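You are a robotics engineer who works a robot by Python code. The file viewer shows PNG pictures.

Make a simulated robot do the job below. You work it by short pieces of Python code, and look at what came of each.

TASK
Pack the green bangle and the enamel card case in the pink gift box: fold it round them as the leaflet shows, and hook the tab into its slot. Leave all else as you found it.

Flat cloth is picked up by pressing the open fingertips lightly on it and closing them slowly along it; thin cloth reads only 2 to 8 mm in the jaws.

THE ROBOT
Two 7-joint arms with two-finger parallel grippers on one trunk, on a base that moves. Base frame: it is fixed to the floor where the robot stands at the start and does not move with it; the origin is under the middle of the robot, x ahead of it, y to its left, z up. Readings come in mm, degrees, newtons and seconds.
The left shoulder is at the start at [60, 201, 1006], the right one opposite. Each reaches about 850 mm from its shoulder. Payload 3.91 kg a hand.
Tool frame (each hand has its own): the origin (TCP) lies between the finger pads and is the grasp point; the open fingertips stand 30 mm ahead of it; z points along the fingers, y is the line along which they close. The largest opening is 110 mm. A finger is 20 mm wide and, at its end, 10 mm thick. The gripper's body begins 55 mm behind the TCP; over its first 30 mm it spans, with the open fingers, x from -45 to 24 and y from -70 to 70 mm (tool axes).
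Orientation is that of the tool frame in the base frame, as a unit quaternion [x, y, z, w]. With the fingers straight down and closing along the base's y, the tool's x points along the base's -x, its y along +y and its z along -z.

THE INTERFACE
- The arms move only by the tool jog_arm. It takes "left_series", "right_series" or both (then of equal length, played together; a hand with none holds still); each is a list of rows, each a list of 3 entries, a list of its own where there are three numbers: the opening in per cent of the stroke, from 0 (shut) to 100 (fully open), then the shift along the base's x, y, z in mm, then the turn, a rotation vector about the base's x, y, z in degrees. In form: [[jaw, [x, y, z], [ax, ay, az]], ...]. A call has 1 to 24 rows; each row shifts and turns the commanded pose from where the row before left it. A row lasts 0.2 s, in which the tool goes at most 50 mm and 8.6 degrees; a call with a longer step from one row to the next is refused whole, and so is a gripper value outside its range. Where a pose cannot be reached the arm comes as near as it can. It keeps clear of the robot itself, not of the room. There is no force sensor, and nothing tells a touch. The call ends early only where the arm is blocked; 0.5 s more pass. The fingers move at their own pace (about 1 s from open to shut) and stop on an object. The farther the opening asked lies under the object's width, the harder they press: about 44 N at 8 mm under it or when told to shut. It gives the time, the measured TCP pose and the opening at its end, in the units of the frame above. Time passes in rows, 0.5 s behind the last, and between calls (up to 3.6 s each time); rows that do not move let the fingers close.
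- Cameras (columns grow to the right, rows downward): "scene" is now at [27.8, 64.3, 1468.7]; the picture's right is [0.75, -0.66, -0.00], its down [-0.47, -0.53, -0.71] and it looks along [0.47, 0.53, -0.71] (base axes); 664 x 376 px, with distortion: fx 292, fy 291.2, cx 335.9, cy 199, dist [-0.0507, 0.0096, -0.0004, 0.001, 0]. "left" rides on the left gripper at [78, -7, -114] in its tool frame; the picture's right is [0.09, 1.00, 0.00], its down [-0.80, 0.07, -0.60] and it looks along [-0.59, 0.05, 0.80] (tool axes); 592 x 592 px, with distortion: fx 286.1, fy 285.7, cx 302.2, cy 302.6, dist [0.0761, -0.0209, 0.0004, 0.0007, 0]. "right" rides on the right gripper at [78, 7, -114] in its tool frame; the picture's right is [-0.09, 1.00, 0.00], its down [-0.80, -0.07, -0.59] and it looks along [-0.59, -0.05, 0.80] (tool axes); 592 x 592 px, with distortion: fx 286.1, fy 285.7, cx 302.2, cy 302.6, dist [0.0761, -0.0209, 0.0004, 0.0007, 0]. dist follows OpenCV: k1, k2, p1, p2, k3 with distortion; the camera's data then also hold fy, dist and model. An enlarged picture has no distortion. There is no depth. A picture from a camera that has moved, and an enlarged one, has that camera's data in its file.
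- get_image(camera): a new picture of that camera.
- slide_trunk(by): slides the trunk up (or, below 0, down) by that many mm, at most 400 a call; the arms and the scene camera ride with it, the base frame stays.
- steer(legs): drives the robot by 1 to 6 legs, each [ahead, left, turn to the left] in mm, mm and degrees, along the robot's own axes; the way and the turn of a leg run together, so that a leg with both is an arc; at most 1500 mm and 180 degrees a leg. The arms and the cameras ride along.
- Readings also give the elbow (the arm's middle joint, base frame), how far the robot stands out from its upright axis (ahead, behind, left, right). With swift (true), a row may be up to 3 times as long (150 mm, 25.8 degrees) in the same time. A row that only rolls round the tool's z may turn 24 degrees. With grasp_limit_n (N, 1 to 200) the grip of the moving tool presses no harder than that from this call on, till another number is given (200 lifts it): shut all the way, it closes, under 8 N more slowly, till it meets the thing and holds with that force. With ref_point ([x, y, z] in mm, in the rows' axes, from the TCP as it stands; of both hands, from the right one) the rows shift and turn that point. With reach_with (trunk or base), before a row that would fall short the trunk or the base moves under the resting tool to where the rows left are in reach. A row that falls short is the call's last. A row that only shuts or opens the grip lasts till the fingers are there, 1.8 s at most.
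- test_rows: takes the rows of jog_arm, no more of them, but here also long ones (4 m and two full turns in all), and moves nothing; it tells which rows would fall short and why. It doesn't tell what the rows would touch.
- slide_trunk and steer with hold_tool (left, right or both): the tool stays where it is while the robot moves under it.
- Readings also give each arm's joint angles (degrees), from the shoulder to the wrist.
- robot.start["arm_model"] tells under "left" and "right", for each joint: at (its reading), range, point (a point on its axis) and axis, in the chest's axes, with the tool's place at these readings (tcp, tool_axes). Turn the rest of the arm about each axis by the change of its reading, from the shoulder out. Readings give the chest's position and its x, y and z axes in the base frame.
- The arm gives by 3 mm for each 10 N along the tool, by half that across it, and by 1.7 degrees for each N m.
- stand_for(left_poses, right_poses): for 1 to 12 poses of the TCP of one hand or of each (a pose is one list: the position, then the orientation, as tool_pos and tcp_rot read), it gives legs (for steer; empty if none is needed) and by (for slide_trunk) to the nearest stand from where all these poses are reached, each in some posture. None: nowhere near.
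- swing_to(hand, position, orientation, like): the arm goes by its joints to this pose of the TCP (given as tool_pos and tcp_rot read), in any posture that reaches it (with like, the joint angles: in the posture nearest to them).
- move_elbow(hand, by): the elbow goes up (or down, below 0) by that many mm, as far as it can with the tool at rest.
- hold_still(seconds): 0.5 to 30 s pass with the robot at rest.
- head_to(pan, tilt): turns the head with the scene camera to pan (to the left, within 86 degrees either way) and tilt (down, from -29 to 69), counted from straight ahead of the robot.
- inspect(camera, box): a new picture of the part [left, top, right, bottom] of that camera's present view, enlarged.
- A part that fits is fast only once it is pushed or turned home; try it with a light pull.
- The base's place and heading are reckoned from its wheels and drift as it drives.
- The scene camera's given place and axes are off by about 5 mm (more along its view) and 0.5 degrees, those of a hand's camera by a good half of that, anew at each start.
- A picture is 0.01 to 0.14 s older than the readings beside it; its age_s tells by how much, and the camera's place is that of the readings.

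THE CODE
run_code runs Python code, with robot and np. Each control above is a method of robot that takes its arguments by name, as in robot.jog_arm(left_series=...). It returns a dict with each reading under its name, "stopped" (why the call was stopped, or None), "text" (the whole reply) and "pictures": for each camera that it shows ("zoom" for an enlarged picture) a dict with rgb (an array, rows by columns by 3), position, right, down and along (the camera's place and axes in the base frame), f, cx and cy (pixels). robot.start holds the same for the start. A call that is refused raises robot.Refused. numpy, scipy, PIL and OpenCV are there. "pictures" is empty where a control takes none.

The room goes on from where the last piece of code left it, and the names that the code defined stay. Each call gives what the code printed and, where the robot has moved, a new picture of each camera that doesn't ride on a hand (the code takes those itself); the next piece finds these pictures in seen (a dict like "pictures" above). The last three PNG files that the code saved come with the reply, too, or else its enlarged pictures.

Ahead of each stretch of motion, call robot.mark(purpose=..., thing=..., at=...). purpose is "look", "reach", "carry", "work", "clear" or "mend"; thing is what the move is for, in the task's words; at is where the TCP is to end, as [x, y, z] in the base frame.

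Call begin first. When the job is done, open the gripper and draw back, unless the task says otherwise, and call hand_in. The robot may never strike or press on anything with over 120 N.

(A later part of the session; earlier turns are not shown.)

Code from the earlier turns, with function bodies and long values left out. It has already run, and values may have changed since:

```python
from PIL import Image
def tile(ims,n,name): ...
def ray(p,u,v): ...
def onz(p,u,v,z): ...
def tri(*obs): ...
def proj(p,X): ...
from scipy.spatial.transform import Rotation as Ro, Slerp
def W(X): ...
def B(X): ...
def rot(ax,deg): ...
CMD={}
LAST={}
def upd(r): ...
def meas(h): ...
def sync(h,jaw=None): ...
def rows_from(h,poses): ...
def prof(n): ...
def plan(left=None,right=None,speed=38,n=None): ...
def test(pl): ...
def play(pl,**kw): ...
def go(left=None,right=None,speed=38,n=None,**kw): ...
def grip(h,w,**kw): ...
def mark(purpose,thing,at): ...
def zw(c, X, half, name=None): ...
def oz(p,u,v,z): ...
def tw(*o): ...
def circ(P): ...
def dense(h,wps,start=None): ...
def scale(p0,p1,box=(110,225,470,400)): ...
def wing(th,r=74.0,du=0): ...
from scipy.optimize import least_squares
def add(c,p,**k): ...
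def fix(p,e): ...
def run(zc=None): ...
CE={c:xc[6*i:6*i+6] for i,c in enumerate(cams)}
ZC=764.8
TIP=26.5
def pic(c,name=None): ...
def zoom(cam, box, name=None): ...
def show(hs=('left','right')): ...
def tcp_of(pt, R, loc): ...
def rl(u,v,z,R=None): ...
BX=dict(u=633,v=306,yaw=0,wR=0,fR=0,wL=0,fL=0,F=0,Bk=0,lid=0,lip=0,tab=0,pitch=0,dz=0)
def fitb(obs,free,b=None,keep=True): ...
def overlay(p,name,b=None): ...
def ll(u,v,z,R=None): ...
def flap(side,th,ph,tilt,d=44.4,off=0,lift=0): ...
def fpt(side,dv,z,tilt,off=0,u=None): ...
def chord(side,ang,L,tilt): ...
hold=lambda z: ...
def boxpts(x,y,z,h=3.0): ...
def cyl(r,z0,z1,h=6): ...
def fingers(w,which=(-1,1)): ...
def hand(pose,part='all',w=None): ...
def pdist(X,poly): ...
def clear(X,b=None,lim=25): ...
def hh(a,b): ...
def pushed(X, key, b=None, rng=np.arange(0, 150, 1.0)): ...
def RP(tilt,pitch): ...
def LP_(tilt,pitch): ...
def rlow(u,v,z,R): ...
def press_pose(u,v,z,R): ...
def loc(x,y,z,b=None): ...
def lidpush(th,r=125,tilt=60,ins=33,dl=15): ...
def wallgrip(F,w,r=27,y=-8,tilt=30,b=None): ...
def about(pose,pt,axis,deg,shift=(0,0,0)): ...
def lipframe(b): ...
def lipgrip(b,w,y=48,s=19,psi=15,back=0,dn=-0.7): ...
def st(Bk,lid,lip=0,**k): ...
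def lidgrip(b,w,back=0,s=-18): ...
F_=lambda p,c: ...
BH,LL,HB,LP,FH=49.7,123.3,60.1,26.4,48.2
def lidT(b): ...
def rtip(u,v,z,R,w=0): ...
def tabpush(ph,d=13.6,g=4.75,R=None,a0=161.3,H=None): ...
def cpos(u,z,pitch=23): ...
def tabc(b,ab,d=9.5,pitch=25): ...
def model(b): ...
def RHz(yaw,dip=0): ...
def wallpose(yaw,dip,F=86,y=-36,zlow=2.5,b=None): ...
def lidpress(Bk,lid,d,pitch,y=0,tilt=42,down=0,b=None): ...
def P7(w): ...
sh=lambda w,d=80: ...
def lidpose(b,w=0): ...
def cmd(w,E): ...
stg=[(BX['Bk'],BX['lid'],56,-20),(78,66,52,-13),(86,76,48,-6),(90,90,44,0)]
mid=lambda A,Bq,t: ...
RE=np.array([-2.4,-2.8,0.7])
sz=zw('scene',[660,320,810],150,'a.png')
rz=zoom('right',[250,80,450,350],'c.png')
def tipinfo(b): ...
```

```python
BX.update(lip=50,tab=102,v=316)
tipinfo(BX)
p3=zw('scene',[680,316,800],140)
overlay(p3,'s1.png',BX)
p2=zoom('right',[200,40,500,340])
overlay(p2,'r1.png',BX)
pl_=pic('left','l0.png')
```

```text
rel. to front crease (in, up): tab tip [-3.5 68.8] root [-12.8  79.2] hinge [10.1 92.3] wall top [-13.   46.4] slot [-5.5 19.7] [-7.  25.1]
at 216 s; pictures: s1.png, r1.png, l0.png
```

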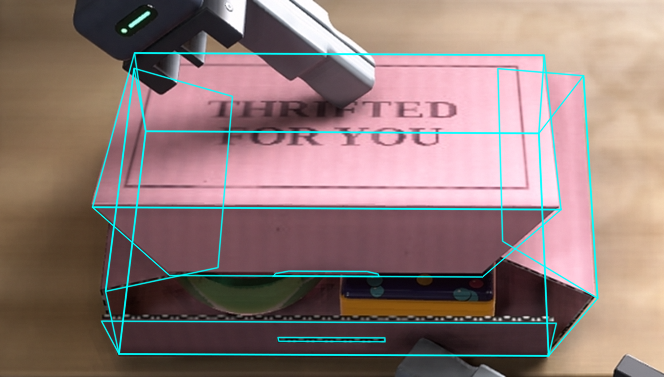

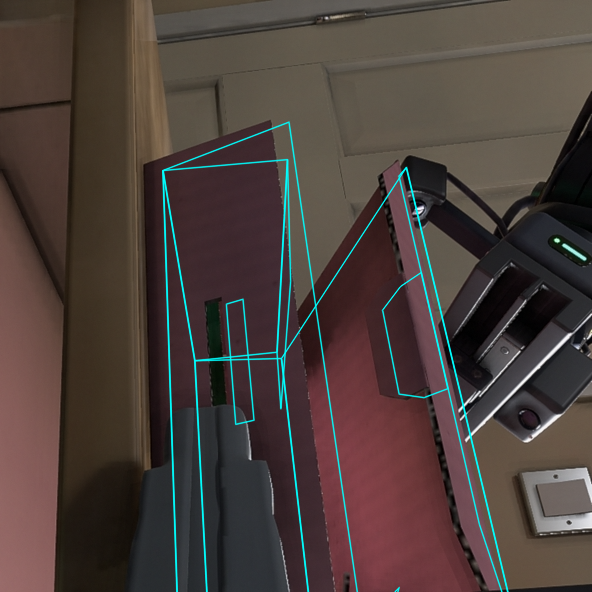

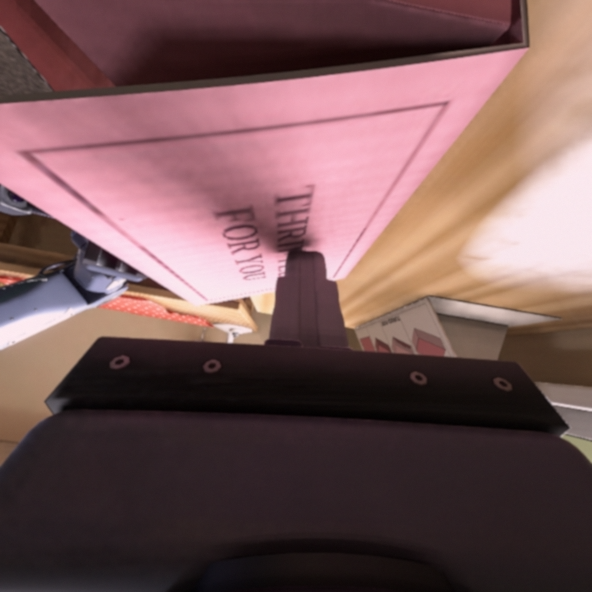

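```python
wr=cmd(wallpose(34,0,F=89,y=-38,zlow=4.0),RE)
wl=lidpress(88,78.5,46.5,-4)
print(wr[0]-CMD['right'][0], wl[0]-CMD['left'][0])
pl=plan(left=[wl],right=[wr],n=5)
print(test(pl))
mark('work','pink gift box: front wall upright, lid down',wr[0])
r=play(pl)
p3=zw('scene',[680,316,800],140,'s0.png')
p2=zoom('right',[200,40,500,340],'r1.png')
b={**BX,'F':88,'Bk':86,'lid':78}
overlay(p3,'s1.png',b);tipinfo(b)
```

```text
[ 6.5  1.4 -0.5] [-2.   1.  -3.4]
every row is in reach
None
left tcp [707.7 327.5 852.7] tip [706.3 309.8 833.1] err [-2.8 -0.6  1.8] rerr [-0.1  0.1  0.1] w 0.0 q [ 24.4  64.   48.1  77.3 -24.8  54.  -69.8]
right tcp [594.5 261.9 778.1] tip [609.2 283.9 778.2] err [-3.2 -2.9  0.5] rerr [0.3 0.1 0.4] w 0.0 q [ 73.6 110.9  57.6 114.7   5.4   2.5 -51.3]
rel. to front crease (in, up): tab tip [-6.7 59.1] root [-16.7  68.8] hinge [ 5.1 83.6] wall top [-1.7 48.2] slot [-0.7 20.5] [-0.9 26.1]
at 217 s; pictures: scene, s0.png, r1.png, s1.png
```

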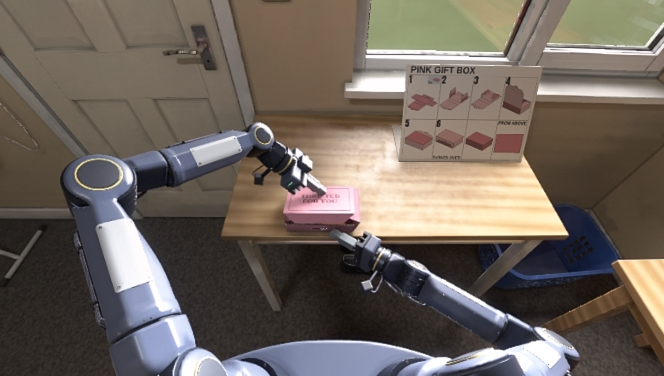

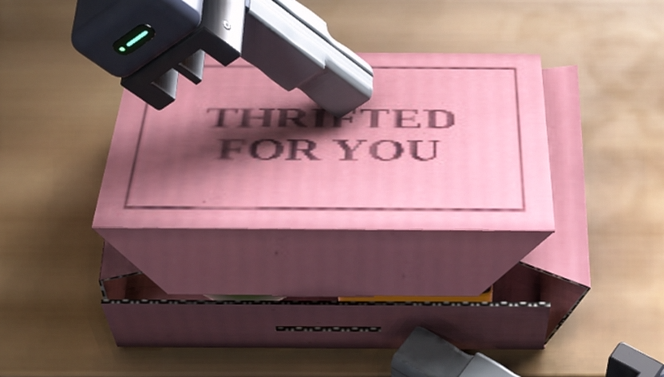

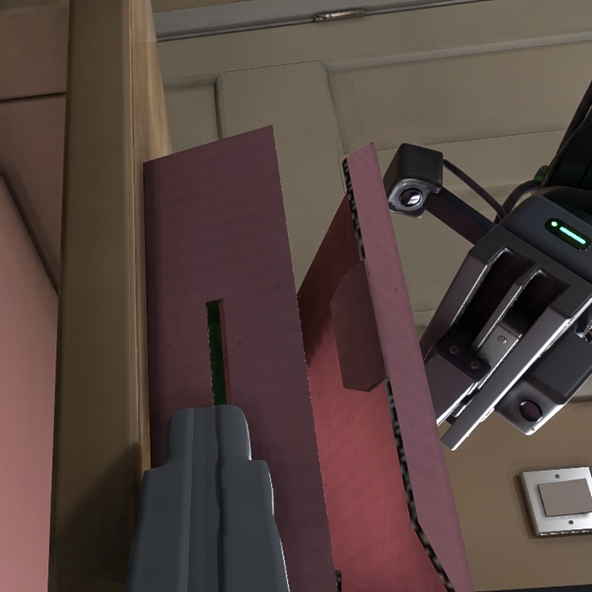

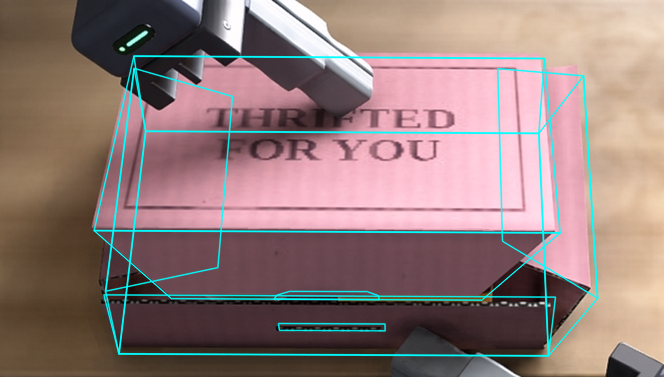

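```python
z=zoom('scene',[395,60,550,165],'leaf.png')
pa=zw('scene',[680,316,800],110,'s0.png')
pl_=pic('left','l0.png')
```

```text
at 217 s; pictures: leaf.png, s0.png, l0.png
```

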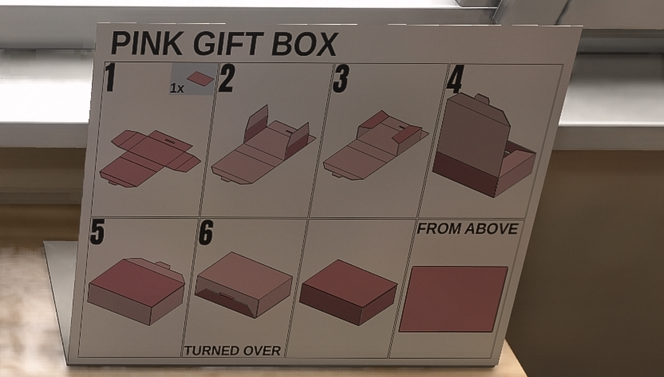

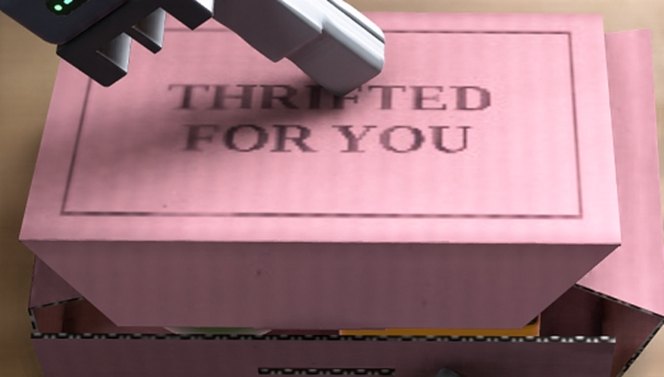

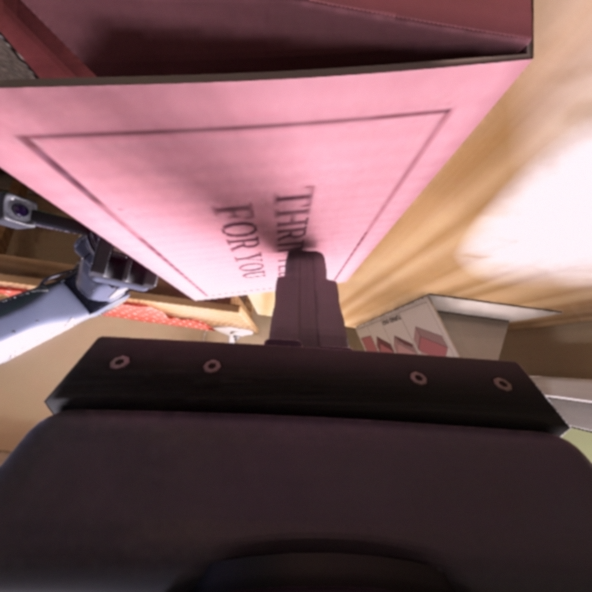

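```python
print(CE)
ps=zw('scene',[680,316,800],140)
pr=zoom('right',[200,40,500,340])
from scipy.spatial.transform import Rotation as Rot_
def shiftcam(p,x):
    q=dict(p);Q=Rot_.from_rotvec(np.radians(x[3:]))
    q['position']=p['position']+B(np.array(x[:3],float))
    for k in ('right','down','along'): q[k]=Q.apply(p[k])
    return q
def fitc(obs,free,b=None,sig=(3,0.7)):
    b=dict(b or BX);nf=len(free);cams=[i for i,o in enumerate(obs) if o[2]]
    def res(x):
        P=model({**b,**dict(zip(free,x[:nf]))});out=[]
        for i,(p,d,fr) in enumerate(obs):
            if fr:
                c=x[nf+6*cams.index(i):][:6];p=shiftcam(p,c);out+=list(c[:3]/sig[0]*0.5)+list(c[3:]/sig[1]*0.5)
            for n,a in d.items():
                X=B(P[n]);out+=list((proj(p,X)[0]-a)*((X-p['position'])@p['along'])/p['f'])
        return out
    s=least_squares(res,[b[k]+0.01 for k in free]+[0.01]*(6*len(cams)));b.update(zip(free,s.x[:nf]))
    print({k:round(float(b[k]),1) for k in free},'rms %.2f'%np.sqrt(np.mean(s.fun**2)),'cam',s.x[nf:].round(1))
    return b,s.x[nf:]
os_={'lidLo':(93,227),'lidRo':(555,231),'kR':(541,56),'lipLo':(167,293),'lipRo':(480,295),'fL':(100,301),'fR':(551,305),'bFL':(117,346),'bFR':(547,349),'wR':(591,287),'wRb':(578,65)}
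or_={'bFL':(146,162),'fL':(272,125),'slotL':(206,302),'slot2L':(223,299),'lidL':(372,143),'lipL':(345,160),'tabL':(361,262),'tipL':(331,310),'tipR':(344,388),'tabR':(386,378)}
b1,_=fitc([(ps,os_,0)],['u','v','yaw','F','Bk','lid','lip','wR'])
b2,c2=fitc([(ps,os_,0),(pr,or_,1)],['u','v','yaw','F','Bk','lid','lip','tab','wR'])
tipinfo(b2)
overlay(ps,'s1.png',b2);overlay(shiftcam(pr,c2),'r1.png',b2)
```

```text
{'scene': array([ 1.2,  1.8,  3. ,  0.2,  0.4, -0.3]), 'right': array([-0. ,  1.6,  3.3,  0.7, -0.5,  0. ]), 'left': array([-1. ,  0.4,  2.6,  0. , -0.2,  0.2])}
{'u': 684.2, 'v': 316.9, 'yaw': -0.3, 'F': 79.2, 'Bk': 89.1, 'lid': 75.5, 'lip': 30.7, 'wR': 69.7} rms 0.49 cam []
{'u': 684.2, 'v': 317.0, 'yaw': -0.3, 'F': 79.1, 'Bk': 89.8, 'lid': 74.1, 'lip': 58.1, 'tab': 104.6, 'wR': 69.6} rms 0.58 cam [ 0.1  2.5  3.4  0.2 -0.6 -0.4]
rel. to front crease (in, up): tab tip [-6.  58.6] root [-17.7  66.3] hinge [ 1.9 84. ] wall top [-9.1 47.3] slot [-3.9 20.1] [-4.9 25.6]
at 217 s; pictures: s1.png, r1.png
```

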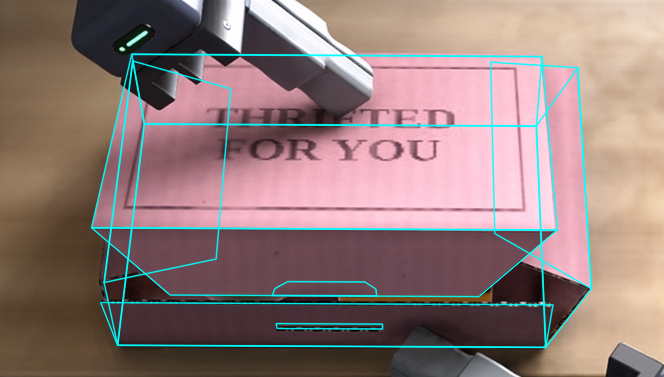

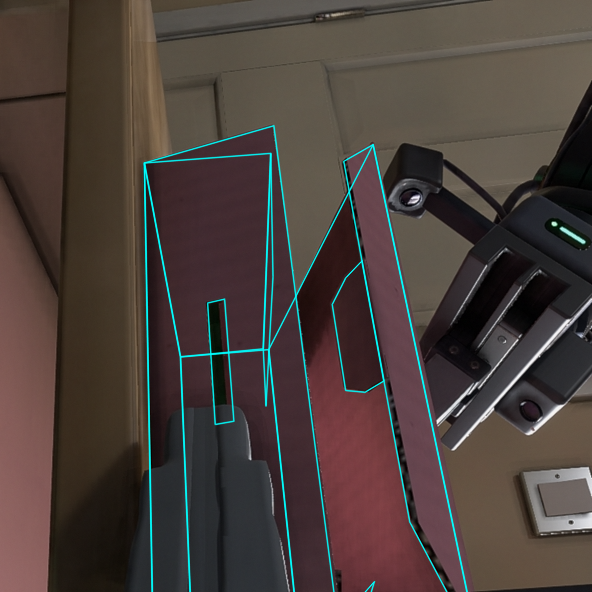

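```python
BX.update(b2)
c=CMD['right']; wr=(c[0]+[5.8,0,1.0],c[1],0)
pl=plan(right=[wr],n=3)
mark('work','pink gift box: front wall upright',wr[0])
r=play(pl)
ps=zw('scene',[680,316,800],140,'s0.png')
pr=zoom('right',[200,40,500,340],'r0.png')
```

```text
right tcp [600.6 263.2 777.7] tip [615.4 285.2 777.8] err [-2.9 -1.6 -0.9] rerr [0.3 0.1 0.4] w 0.0 q [ 72.5 110.6  58.3 113.8   5.7   2.6 -50.8]
at 218 s; pictures: scene, s0.png, r0.png
```

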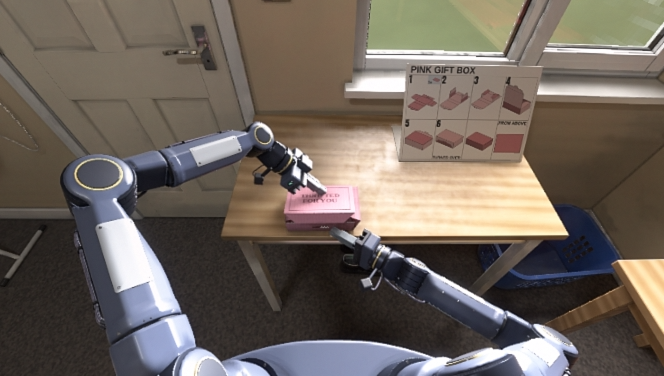

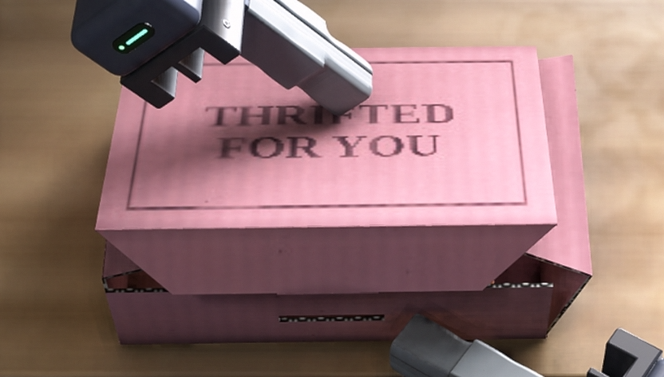

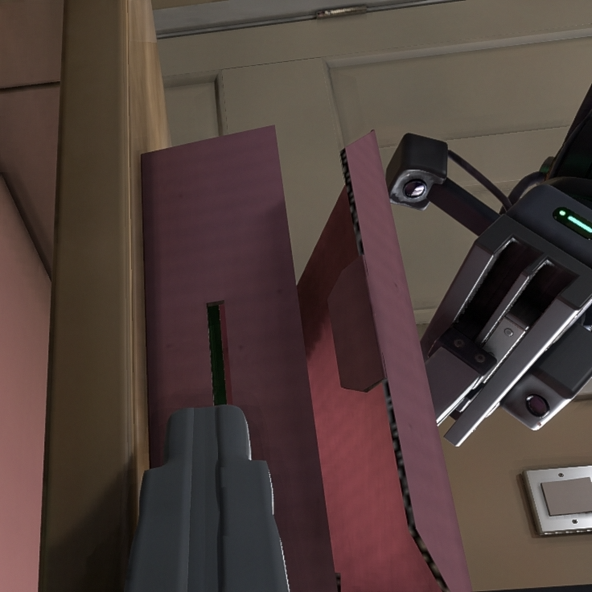

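```python
os_={'lidLo':(96,229),'lidRo':(557,224),'kR':(536,47),'lipLo':(170,294),'lipRo':(483,290),'fL':(103,291),'fR':(553,285),'bFL':(120,344),'bFR':(547,338),'wR':(592,274),'wRb':(572,55)}
or_={'bFL':(142,154),'fL':(274,126),'slotL':(206,304),'slot2L':(223,302),'lidL':(372,130),'lipL':(343,150),'tabL':(360,256),'tipL':(328,305),'tipR':(341,388),'tabR':(383,379)}
b2,c2=fitc([(ps,os_,0),(pr,or_,1)],['u','v','yaw','F','Bk','lid','lip','tab','wR'])
tipinfo(b2)
overlay(ps,'s1.png',b2);overlay(shiftcam(pr,c2),'r1.png',b2)
for lid in (76,79,82,85,88,90-(b2['Bk']-90)):
    tipinfo({**b2,'lid':lid})
```

```text
{'u': 687.6, 'v': 317.7, 'yaw': 1.2, 'F': 83.6, 'Bk': 90.7, 'lid': 73.8, 'lip': 57.0, 'tab': 104.0, 'wR': 69.7} rms 0.54 cam [-0.2  2.   4.9  0.2 -0.5 -0.3]
rel. to front crease (in, up): tab tip [-7.5 57.1] root [-19.  65.] hinge [ 0.7 82.5] wall top [-5.4 47.9] slot [-2.3 20.4] [-2.9 25.9]
rel. to front crease (in, up): tab tip [-7.7 52.2] root [-19.5  59.7] hinge [-0.5 78. ] wall top [-5.4 47.9] slot [-2.3 20.4] [-2.9 25.9]
rel. to front crease (in, up): tab tip [-7.6 45.6] root [-19.9  52.4] hinge [-1.8 71.6] wall top [-5.4 47.9] slot [-2.3 20.4] [-2.9 25.9]
rel. to front crease (in, up): tab tip [-7.2 38.9] root [-19.8  45.1] hinge [-2.8 65.3] wall top [-5.4 47.9] slot [-2.3 20.4] [-2.9 25.9]
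rel. to front crease (in, up): tab tip [-6.5 32.3] root [-19.4  37.8] hinge [-3.4 58.8] wall top [-5.4 47.9] slot [-2.3 20.4] [-2.9 25.9]
rel. to front crease (in, up): tab tip [-5.4 25.7] root [-18.6  30.6] hinge [-3.7 52.4] wall top [-5.4 47.9] slot [-2.3 20.4] [-2.9 25.9]
rel. to front crease (in, up): tab tip [-4.9 23. ] root [-18.1  27.5] hinge [-3.7 49.7] wall top [-5.4 47.9] slot [-2.3 20.4] [-2.9 25.9]
at 218 s; pictures: s1.png, r1.png
```

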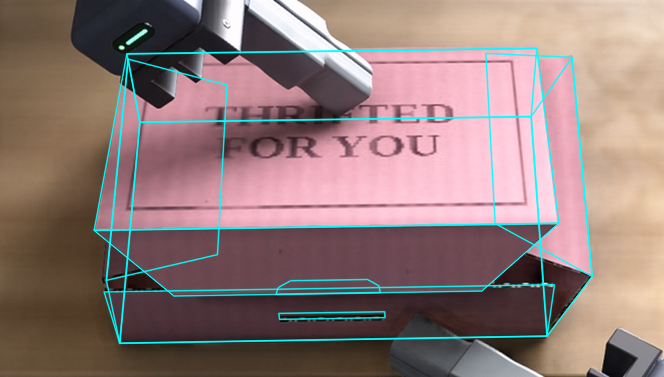

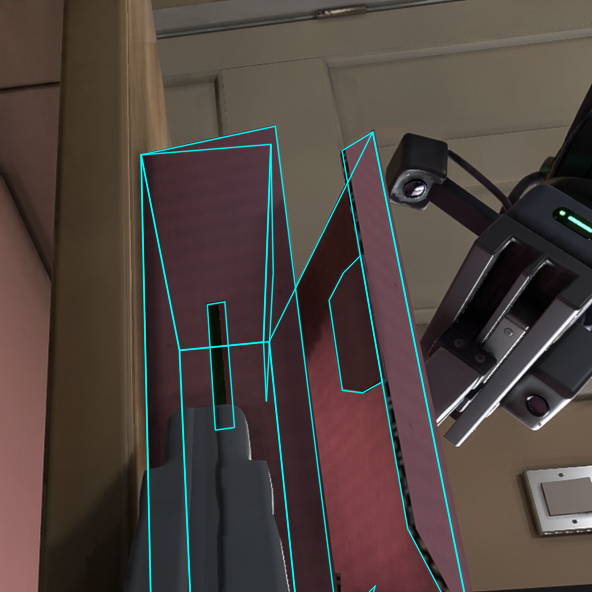

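```python
BX.update(b2)
c=CMD['right']; P=c[0].copy()
ws=[(P+d,c[1],0) for d in ([-8,0,0.5],[-12,0,7],[-9,0,12],[-2,0,12],[3.5,0,12])]
mark('work','pink gift box: front wall upright',ws[-1][0])
r=play({'right':ws})
ps=zw('scene',[680,316,800],140,'s0.png')
pr=zoom('right',[200,40,500,340],'r0.png')
```

```text
right tcp [604.3 262.7 791.9] tip [619.  284.7 792. ] err [-2.7 -2.1  1.3] rerr [0.3 0.1 0.5] w 0.0 q [ 71.3 109.2  59.7 114.9   6.5   1.2 -49.6]
at 220 s; pictures: scene, s0.png, r0.png
```

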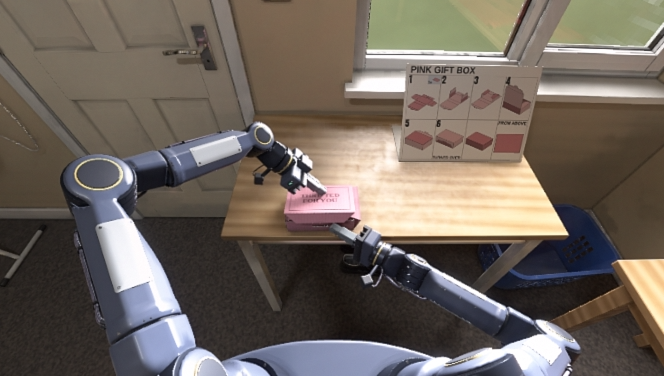

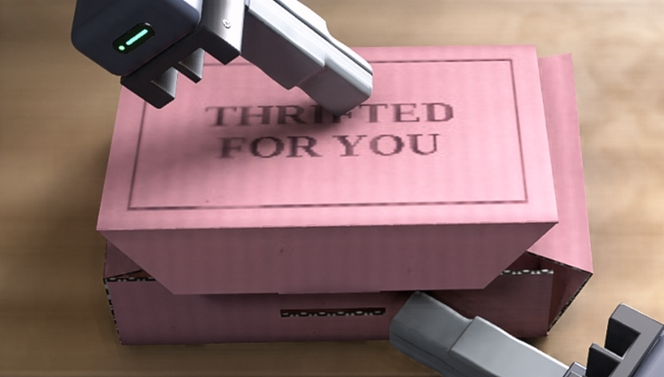

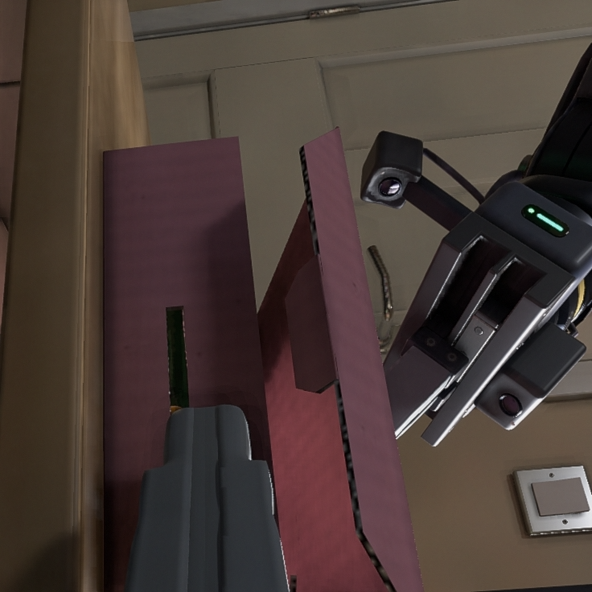

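```python
os_={'lidLo':(97,230),'lidRo':(558,223),'kR':(535,45),'lipLo':(171,294),'lipRo':(485,289),'fL':(104,279),'fR':(553,272),'bFL':(121,345),'bFR':(547,337),'wR':(593,273),'wRb':(571,53)}
or_={'bFL':(104,152),'fL':(238,137),'slotL':(166,307),'slot2L':(184,306),'lidL':(338,127),'lipL':(301,148),'tabL':(317,256),'tipL':(285,303),'tipR':(296,388),'tabR':(336,381)}
b2,c2=fitc([(ps,os_,0),(pr,or_,1)],['u','v','yaw','F','Bk','lid','lip','tab','wR'])
tipinfo(b2); BX.update(b2)
def lidcontact(b):
    p,R=meas('left')[:2]; X=p+R.apply(fingers(0))
    bb={**b,'lip':0};H,S,Y,N=lipframe(bb);k=(X@N).argmax()
    return X[k],((X[k]-H)@S+LL,(X[k]-H)@Y,(X[k]-H)@N)
try:
    print(lidcontact(BX))
except Exception as e:
    print(e, meas('left'))
```

```text
{'u': 687.6, 'v': 317.7, 'yaw': 1.5, 'F': 90.2, 'Bk': 90.6, 'lid': 74.0, 'lip': 57.9, 'tab': 101.0, 'wR': 69.7} rms 0.58 cam [ 0.7  1.3  3.5  0.4 -0.4 -0.2]
rel. to front crease (in, up): tab tip [-7.4 56.4] root [-18.6  64.7] hinge [ 0.8 82.5] wall top [ 0.1 48.2] slot [ 0.1 20.5] [ 0.1 26.1]
(array([697.6, 317.2, 826.9]), (np.float64(51.15139289152097), np.float64(-0.7381636187570938), np.float64(1.2731851355822974)))
at 220 s; pictures: none, as the robot has not moved
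```

```python
C0,_=lidcontact(BX); P=model(BX); K=(P['kL']+P['kR'])/2; Yax=rot('z',BX['yaw']).apply([0,1,0])
a0=BX['Bk']+BX['lid']; pL,RLc=CMD['left'][0].copy(),CMD['left'][1]; pm,Rm=meas('left')
def lidarc(a,pitchd,down=0):
    Q=Ro.from_rotvec(-Yax*np.radians(a-a0)); C=K+Q.apply(C0-K)
    Rq=Ro.from_rotvec(-Yax*np.radians(pitchd))
    return (C+Rq.apply(pm-C0)+(pL-pm)-[0,0,down],Rq*RLc,0)
print(K+Ro.from_rotvec(-Yax*np.radians(180-a0)).apply(C0-K), ZC+49.7+0.75)
LA=[lidarc(a,p_,d) for a,p_,d in ((166.5,0.4,0),(169,1,0),(171.5,1.6,0),(174,2.2,0),(176.5,2.8,0.2),(178.5,3.4,0.5),(180,3.8,2),(180,4,4.5))]
c=CMD['right']
RA=[(c[0]+d,c[1],0) for d in ([0,0,0],[0,0,-1],[-0.3,0,-4.5],[-0.7,0,-9],[-1.1,0,-12],[-1.4,0,-13.5],[-1.5,0,-13.5],[-1.5,0,-13.5])]
pl={'left':LA,'right':RA}
print(test(pl))
mark('work','pink gift box: lid shut',LA[-1][0])
r=play(pl)
ps=zw('scene',[687,317,800],140,'s0.png')
pr=zoom('right',[200,40,500,340],'r0.png')
pl_=pic('left','l0.png')
```

```text
[696.1 317.1 813.2] 815.25
every row is in reach
None
left tcp [707.2 326.7 840.3] tip [707.3 308.9 820.7] err [-0.  -1.4  6.8] rerr [-0.4  0.   0.4] w 0.0 q [ 25.9  64.   47.7  80.9 -26.6  48.3 -71.5]
right tcp [602.9 261.9 776.8] tip [617.7 283.9 776.9] err [-2.6 -2.9 -0.3] rerr [0.2 0.  0.3] w 0.0 q [ 72.3 110.8  58.4 113.1   5.4   2.9 -50.5]
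at 221 s; pictures: scene, s0.png, r0.png, l0.png
```

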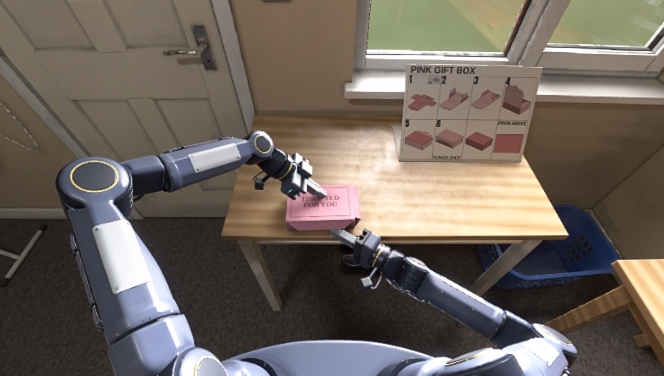

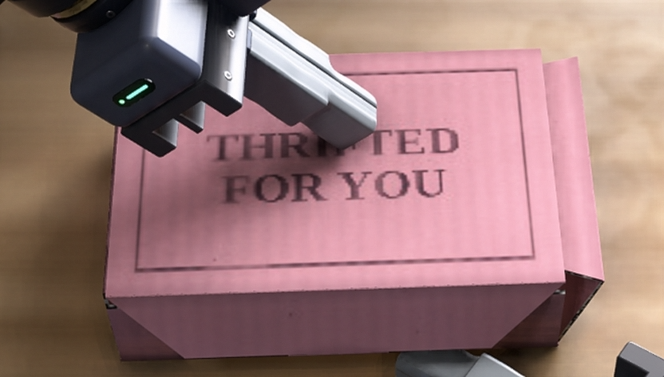

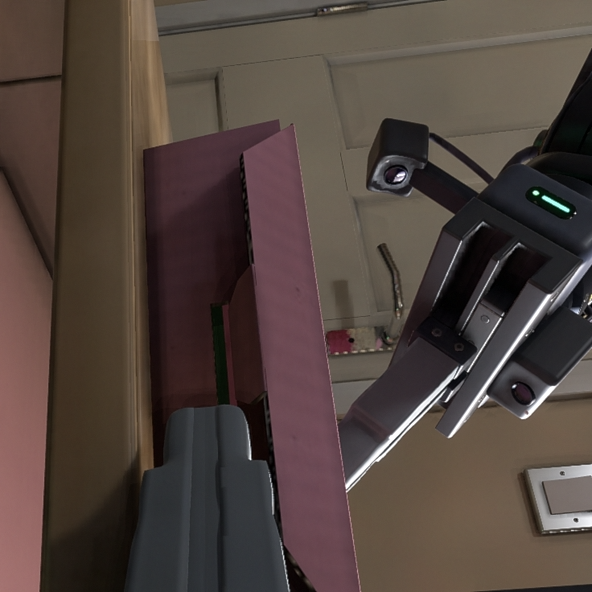

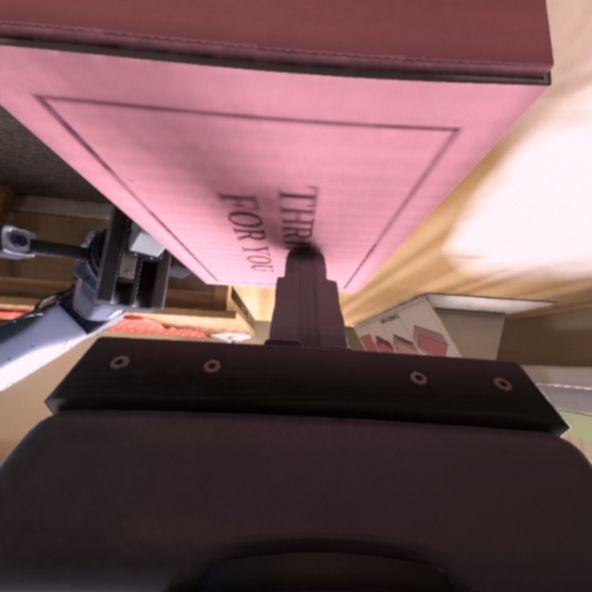

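```python
pz=zoom('right',[280,150,380,260],'r1.png')
pz2=zoom('right',[290,85,370,165],'r2.png')
pl_=zoom('left',[0,0,592,300],'l1.png')
```

```text
at 221 s; pictures: r1.png, r2.png, l1.png
```

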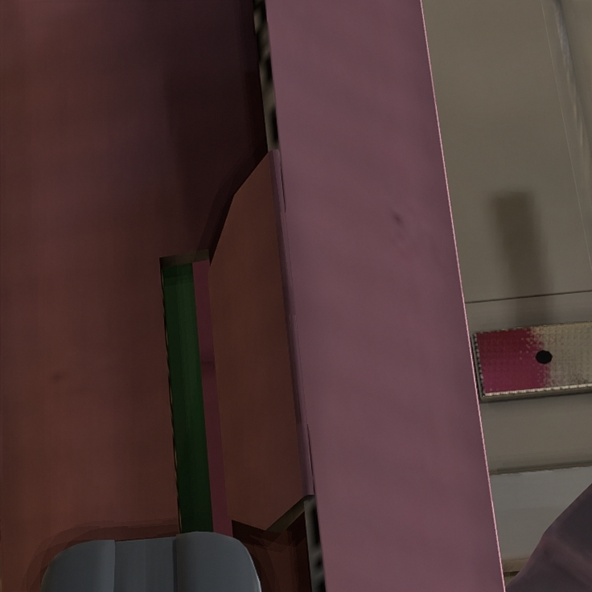

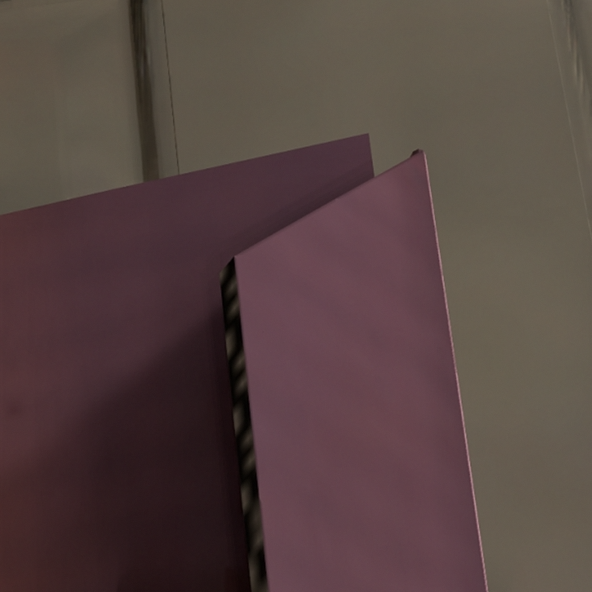

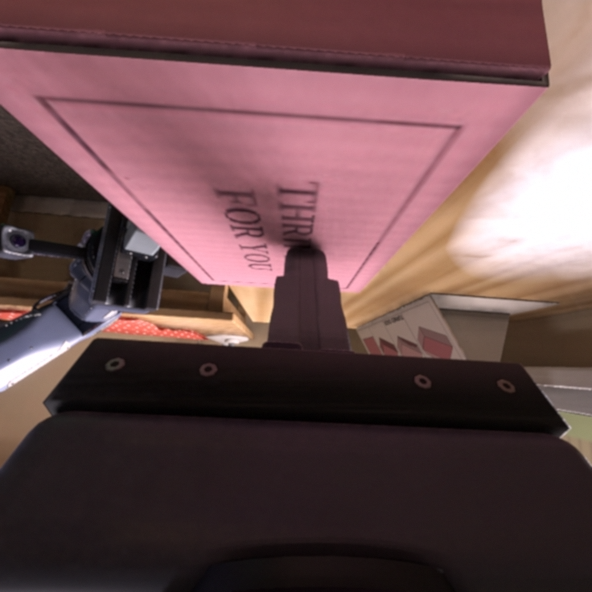

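```python
os_={'lidLo':(104,296),'lidRo':(565,283),'kR':(540,49),'lipLo':(183,357),'lipRo':(487,352),'bFL':(121,360),'bFR':(558,346),'wR':(604,280),'wRb':(578,57)}
overlay(ps,'s1.png',{**BX,'lid':89.4,'F':86})
def fitc2(obs,free,b=None,sig=(3,0.7)):
    b=dict(b or BX);nf=len(free)
    def res(x):
        P=model({**b,**dict(zip(free,x[:nf]))});c=x[nf:];out=list(c[:3]/sig[0]*0.5)+list(c[3:]/sig[1]*0.5)
        for p,d,fr in obs:
            if fr: p=shiftcam(p,c)
            for n,a in d.items():
                X=B(P[n]);out+=list((proj(p,X)[0]-a)*((X-p['position'])@p['along'])/p['f'])
        return out
    s=least_squares(res,[b[k]+0.01 for k in free]+[0.01]*6);b.update(zip(free,s.x[:nf]))
    print({k:round(float(b[k]),1) for k in free},'rms %.2f'%np.sqrt(np.mean(s.fun**2)),'cam',s.x[nf:].round(1))
    return b,s.x[nf:]
oa={'slotL':(161,261),'slot2L':(209,254),'rootLo':(272,150),'rootRo':(303,496),'tmLo':(234,198),'tmRo':(267,530),'tipLo':(210,266),'tipRo':(232,520)}
ob={'fL':(369,134),'lidLo':(426,151),'lipLo':(233,259)}
b3,c3=fitc2([(ps,os_,0),(pr,{'bFL':(143,150)},1),(pz,oa,1),(pz2,ob,1)],['u','v','yaw','F','Bk','lid','lip','tab','wR'],{**BX,'lid':89})
tipinfo(b3)
overlay(ps,'s1.png',b3);overlay(shiftcam(pr,c3),'r1.png',b3);overlay(shiftcam(pz,c3),'r2.png',b3)
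```

```text
{'u': 689.8, 'v': 318.1, 'yaw': 2.4, 'F': 82.2, 'Bk': 91.1, 'lid': 87.7, 'lip': 49.9, 'tab': 103.4, 'wR': 69.4} rms 0.49 cam [ 0.4  4.1  2.8  0.6 -0.6 -0.6]
rel. to front crease (in, up): tab tip [-9.1 25.9] root [-21.5  32.5] hinge [-4.  52.3] wall top [-6.6 47.7] slot [-2.8 20.3] [-3.6 25.9]
at 221 s; pictures: s1.png, r1.png, r2.png
```

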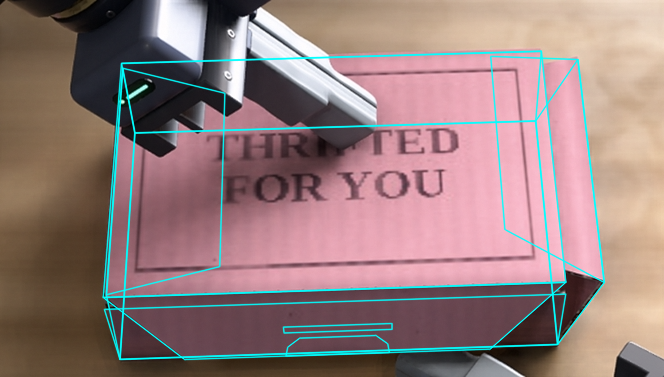

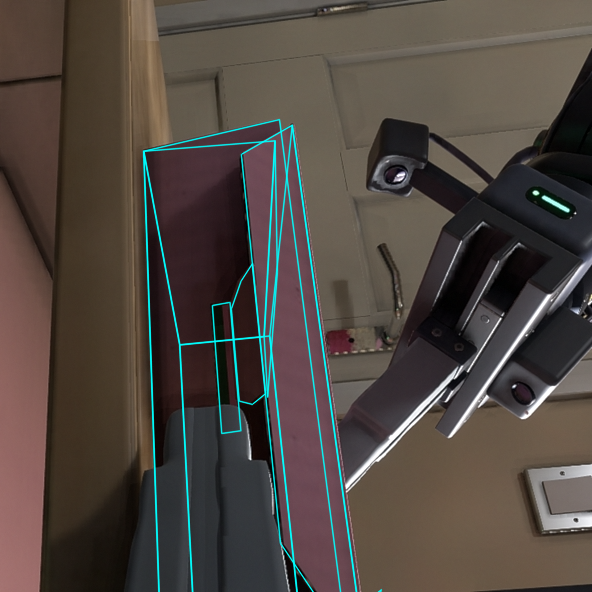

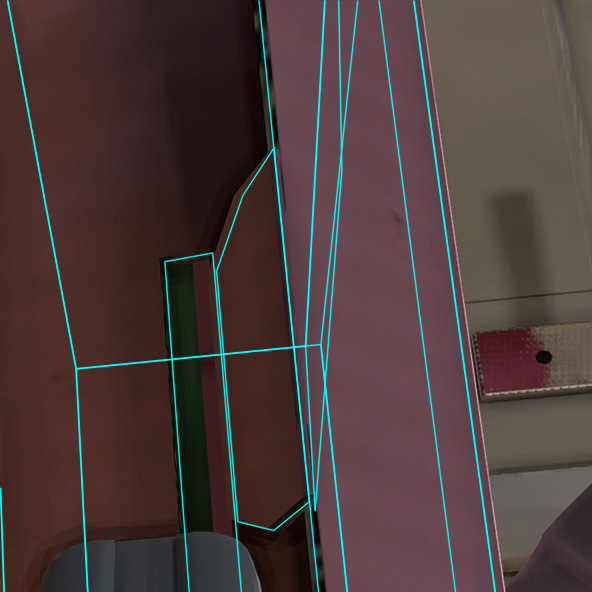

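```python
q=shiftcam(pr,c3)
pm,Rm=meas('right')
Xn=pm+Rm.apply([10,0,TIP]); dep=(B(Xn)-pr['position'])@pr['along']
print('nominal px',proj(pr,B(Xn))[0],'raw px',proj(pr['raw'],B(Xn))[0],dep)
def ray(p,uv,d): return W(p['position']+d*(p['along']+p['right']*(uv[0]-p['cx'])/p['f']+p['down']*(uv[1]-p['cy'])/p.get('fy',p['f'])))
Xr=ray(q,(207,406),dep)
Qi=rot('z',-b3['yaw']);o=loc(-HB,0,0,b3)
print('real',Qi.apply(Xr-o),'nominal',Qi.apply(Xn-o))
print('axes',Rm.apply(np.eye(3)), 'cam', Qi.apply(W(q['position'])-o))
Xf=pm+Rm.apply(fingers(0)); Lf=Qi.apply(Xf-o); print('most forward',Lf[Lf[:,0].argmax()])
```

```text
nominal px [206.  408.4] raw px [201.2 409.1] 151.64492439735466
real [-20.2 -22.1  17.2] nominal [-21.4 -25.3  12.1]
axes [[-0.8  0.6  0. ]
 [ 0.  -0.   1. ]
 [ 0.6  0.8  0. ]] cam [-156.5  -94.1   21.2]
most forward [ -5.3 -37.2  22. ]
at 221 s; pictures: none, as the robot has not moved
```

```python
BX.update(b3)
Qb=rot('z',BX['yaw']); O=loc(-HB,0,0)
pm,Rm=meas('right'); 
OFF=Qb.apply([1.2,3.2,5.1])      # real minus read
RE2=np.array([-2.7,-2.5,0.3])    # read minus commanded
R0=CMD['right'][1]
def lippush(x,zc,y=-34,roll=6):
    R=R0*rot('z',-roll)
    if R.apply([1,0,0])[2]>0: R=R0*rot('z',roll)
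    c=R.apply([-10,0,TIP])
    return (O+Qb.apply([x,y,zc])-c-OFF-RE2,R,0)
print(lippush(-4.1,17.2,roll=0)[0],CMD['right'][0])
ws=[lippush(-10,17.5,roll=0.3),lippush(-19,18,roll=1.5),lippush(-25,20.5,roll=3.5),lippush(-26,24.5,roll=5.3),lippush(-24,26,roll=6)]
print(test({'right':ws}))
mark('reach','pink gift box: lip with the tab',ws[-1][0])
r=play({'right':ws})
ps=zw('scene',[687,317,800],140,'s0.png')
pr=zoom('right',[200,40,500,340],'r0.png')
pz=zoom('right',[270,130,400,260],'r1.png')
```

```text
[605.6 264.4 776.6] [605.5 264.8 777.1]
every row is in reach
None
right tcp [583.3 261.  784.3] tip [598.1 282.9 784.5] err [-2.5 -2.6 -0.1] rerr [0.4 0.  0.2] w 0.0 q [ 75.2 110.7  57.1 117.3   1.6   1.1 -54. ]
at 223 s; pictures: scene, s0.png, r0.png, r1.png
```

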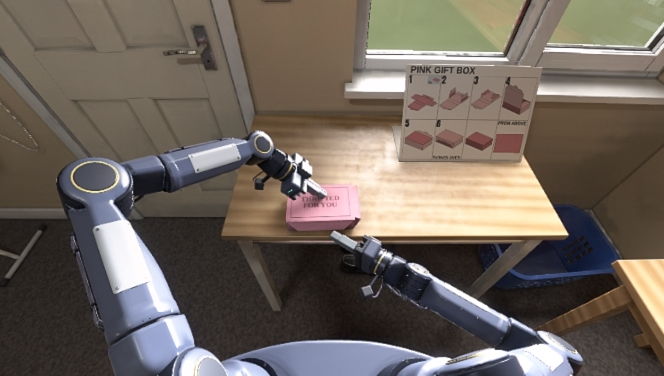

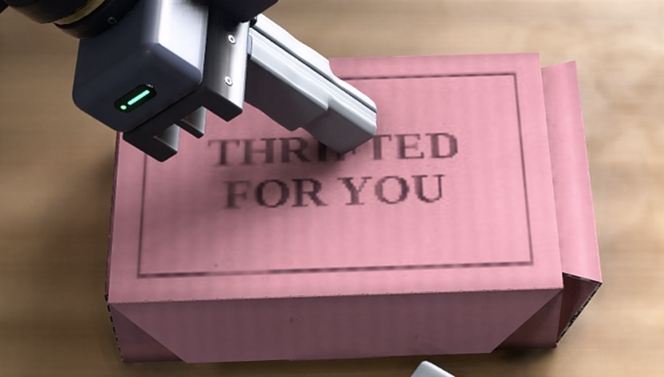

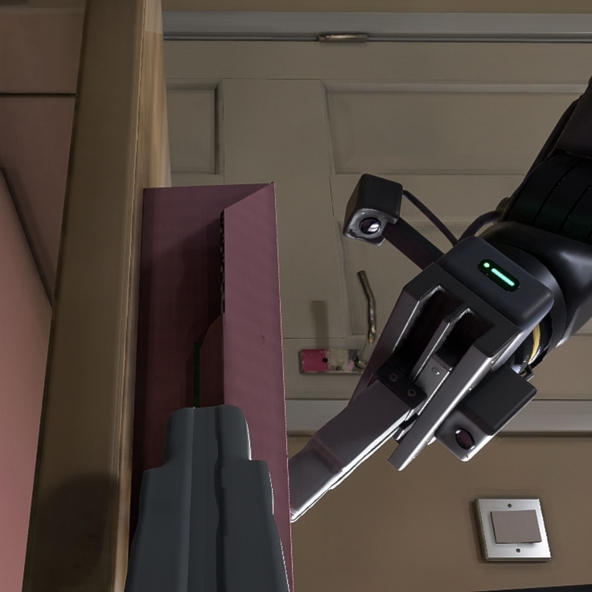

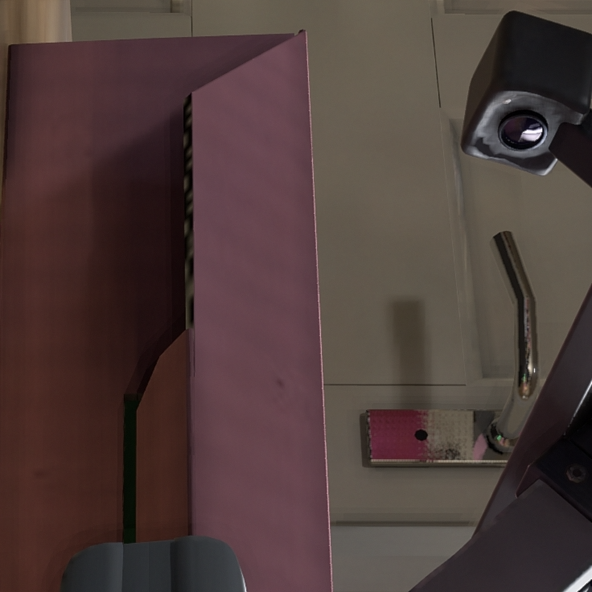

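```python
os_={'lidLo':(107,302),'lidRo':(562,288),'kR':(538,53),'lipLo':(185,362),'lipRo':(490,353),'bFL':(123,361),'bFR':(556,347),'wR':(602,282),'wRb':(575,61)}
oa={'bFL':(9,45),'lidLo':(304,31),'lipLo':(193,93),'rootLo':(187,328),'tmLo':(160,356),'tipLo':(137,406),'slotL':(123,394)}
b4,c4=fitc2([(ps,os_,0),(pz,oa,1)],['u','v','yaw','F','Bk','lid','lip','tab','wR'],{**BX,'lid':89,'lip':57})
tipinfo(b4)
for lp in (65,75,85,92): tipinfo({**b4,'lip':lp})
BX.update(b4);Qb=rot('z',BX['yaw']); O=loc(-HB,0,0)
ws=[lippush(-20,25.8),lippush(-16.5,24.6),lippush(-13,23),lippush(-10,21.8)]
mark('work','pink gift box: hook the tab into its slot',ws[-1][0])
r=play({'right':ws})
pr=zoom('right',[200,40,500,340],'r0.png')
pz=zoom('right',[270,120,410,260],'r1.png')
ps=zw('scene',[687,317,800],140,'s0.png')
```

```text
{'u': 690.0, 'v': 318.0, 'yaw': 2.5, 'F': 83.6, 'Bk': 90.6, 'lid': 89.6, 'lip': 49.4, 'tab': 102.0, 'wR': 69.7} rms 0.42 cam [ 0.1  2.9  3.5  0.7 -0.5 -0.4]
rel. to front crease (in, up): tab tip [-8.4 22.6] root [-20.7  29.2] hinge [-3.6 49.3] wall top [-5.4 47.9] slot [-2.3 20.4] [-2.9 25.9]
rel. to front crease (in, up): tab tip [-1.  22.3] root [-14.7  25.4] hinge [-3.6 49.3] wall top [-5.4 47.9] slot [-2.3 20.4] [-2.9 25.9]
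rel. to front crease (in, up): tab tip [ 3.6 23.1] root [-10.4  23.8] hinge [-3.6 49.3] wall top [-5.4 47.9] slot [-2.3 20.4] [-2.9 25.9]
rel. to front crease (in, up): tab tip [ 8.1 24.8] root [-5.8 23. ] hinge [-3.6 49.3] wall top [-5.4 47.9] slot [-2.3 20.4] [-2.9 25.9]
rel. to front crease (in, up): tab tip [11.  26.4] root [-2.6 22.9] hinge [-3.6 49.3] wall top [-5.4 47.9] slot [-2.3 20.4] [-2.9 25.9]
right tcp [596.5 261.9 781.3] tip [611.3 283.9 781.5] err [-3.5 -2.   1.1] rerr [0.6 0.3 0.4] w 0.0 q [ 73.2 110.5  58.1 114.6   2.2   2.5 -53.2]
at 224 s; pictures: scene, r0.png, r1.png, s0.png
```

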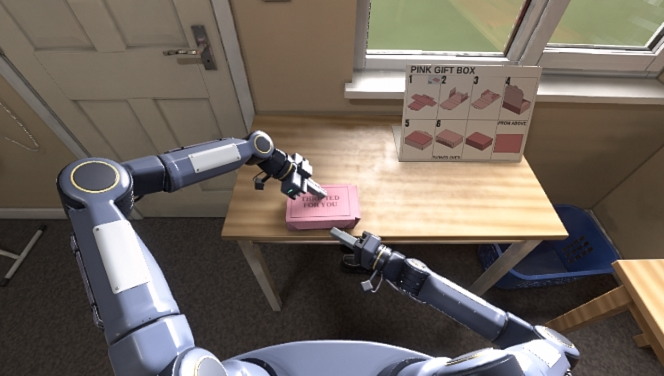

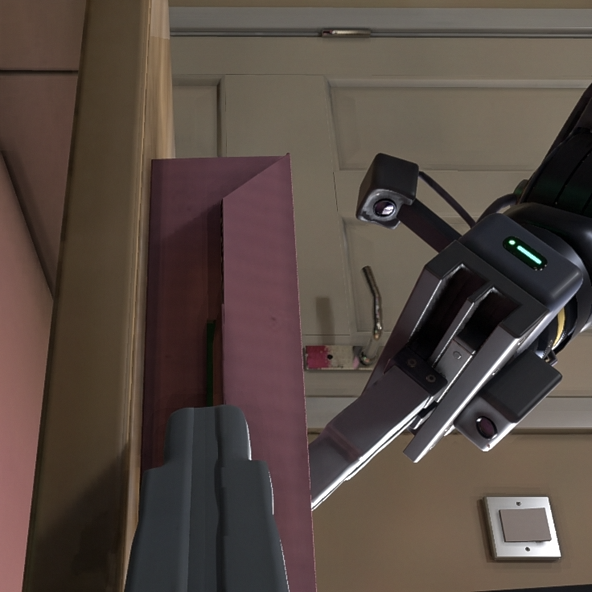

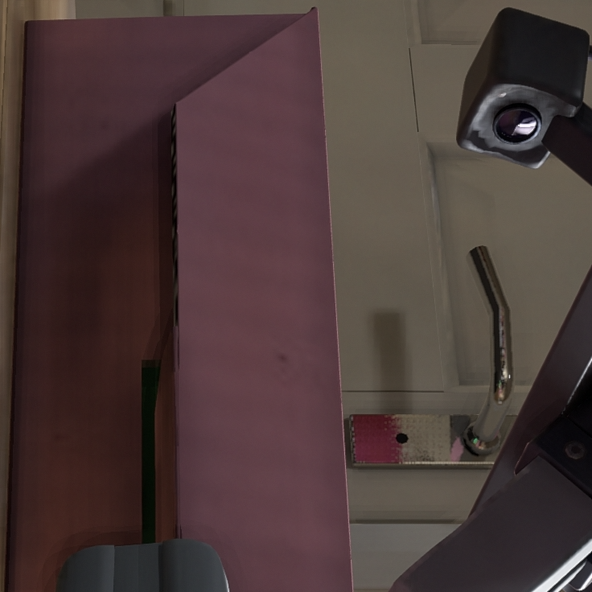

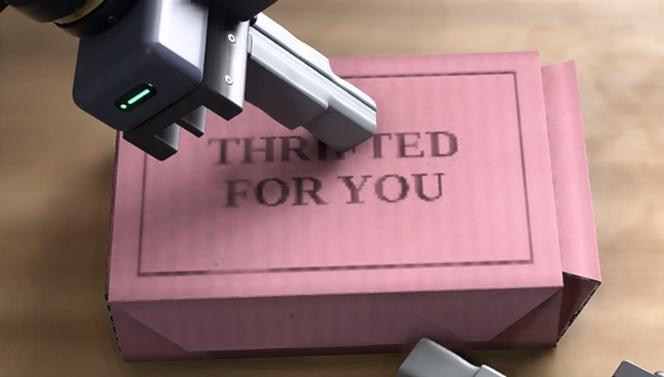

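```python
pz2=zoom('right',[285,180,345,240])
im=np.clip((pz2['rgb']/255.)**0.6*300,0,255).astype(np.uint8);Image.fromarray(im).save('r2.png')
os_={'lidLo':(107,301),'lidRo':(562,287),'kR':(538,52),'lipLo':(182,349),'lipRo':(490,340),'bFL':(123,361),'bFR':(556,347),'wR':(602,282),'wRb':(575,60)}
oa={'bFL':(25,21),'lidLo':(317,9),'lipLo':(177,103),'slotL':(141,360)}
b4,c4=fitc2([(ps,os_,0),(pz,oa,1)],['u','v','yaw','F','Bk','lid','lip','wR'],{**BX,'lip':70})
tipinfo(b4)
```

```text
{'u': 690.1, 'v': 318.0, 'yaw': 2.5, 'F': 90.2, 'Bk': 90.6, 'lid': 89.2, 'lip': 72.4, 'wR': 69.5} rms 0.67 cam [-0.3 -1.1  1.9  0.6 -0.5 -0. ]
rel. to front crease (in, up): tab tip [ 2.3 23.6] root [-11.6  24.9] hinge [-3.6 50.1] wall top [ 0.1 48.2] slot [ 0.1 20.5] [ 0.1 26.1]
at 224 s; pictures: r2.png
```

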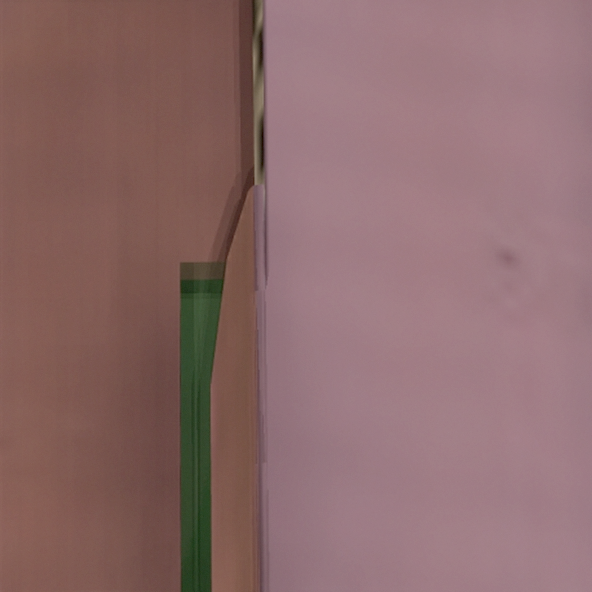

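```python
ws=[lippush(-7,20.6),lippush(-3.8,19.8),lippush(-1,19.4),lippush(1.2,19.3)]
mark('work','pink gift box: hook the tab into its slot',ws[-1][0])
r=play({'right':ws}); show()
pr=zoom('right',[200,40,500,340],'r0.png')
pz=zoom('right',[270,110,410,250],'r1.png')
ps=zw('scene',[687,317,800],140,'s0.png')
```

```text
right tcp [605.7 262.  778.9] tip [620.4 284.  779.1] err [-5.4 -2.4  1.2] rerr [0.6 0.1 0.6] w 0.0 q [ 71.8 110.5  59.  112.5   2.5   3.6 -52.8]
left tcp [707.5 327.4 840.2] tip [707.7 309.6 820.6] err [ 0.3 -0.6  6.7] rerr [-0.4 -0.1  0.5] w 0.0 q [ 26.   64.1  47.8  80.8 -26.6  48.1 -71.6]
right tcp [605.7 262.  778.9] tip [620.4 284.  779.1] err [-5.4 -2.4  1.2] rerr [0.6 0.1 0.6] w 0.0 q [ 71.8 110.5  59.  112.5   2.5   3.6 -52.8]
at 225 s; pictures: scene, r0.png, r1.png, s0.png
```

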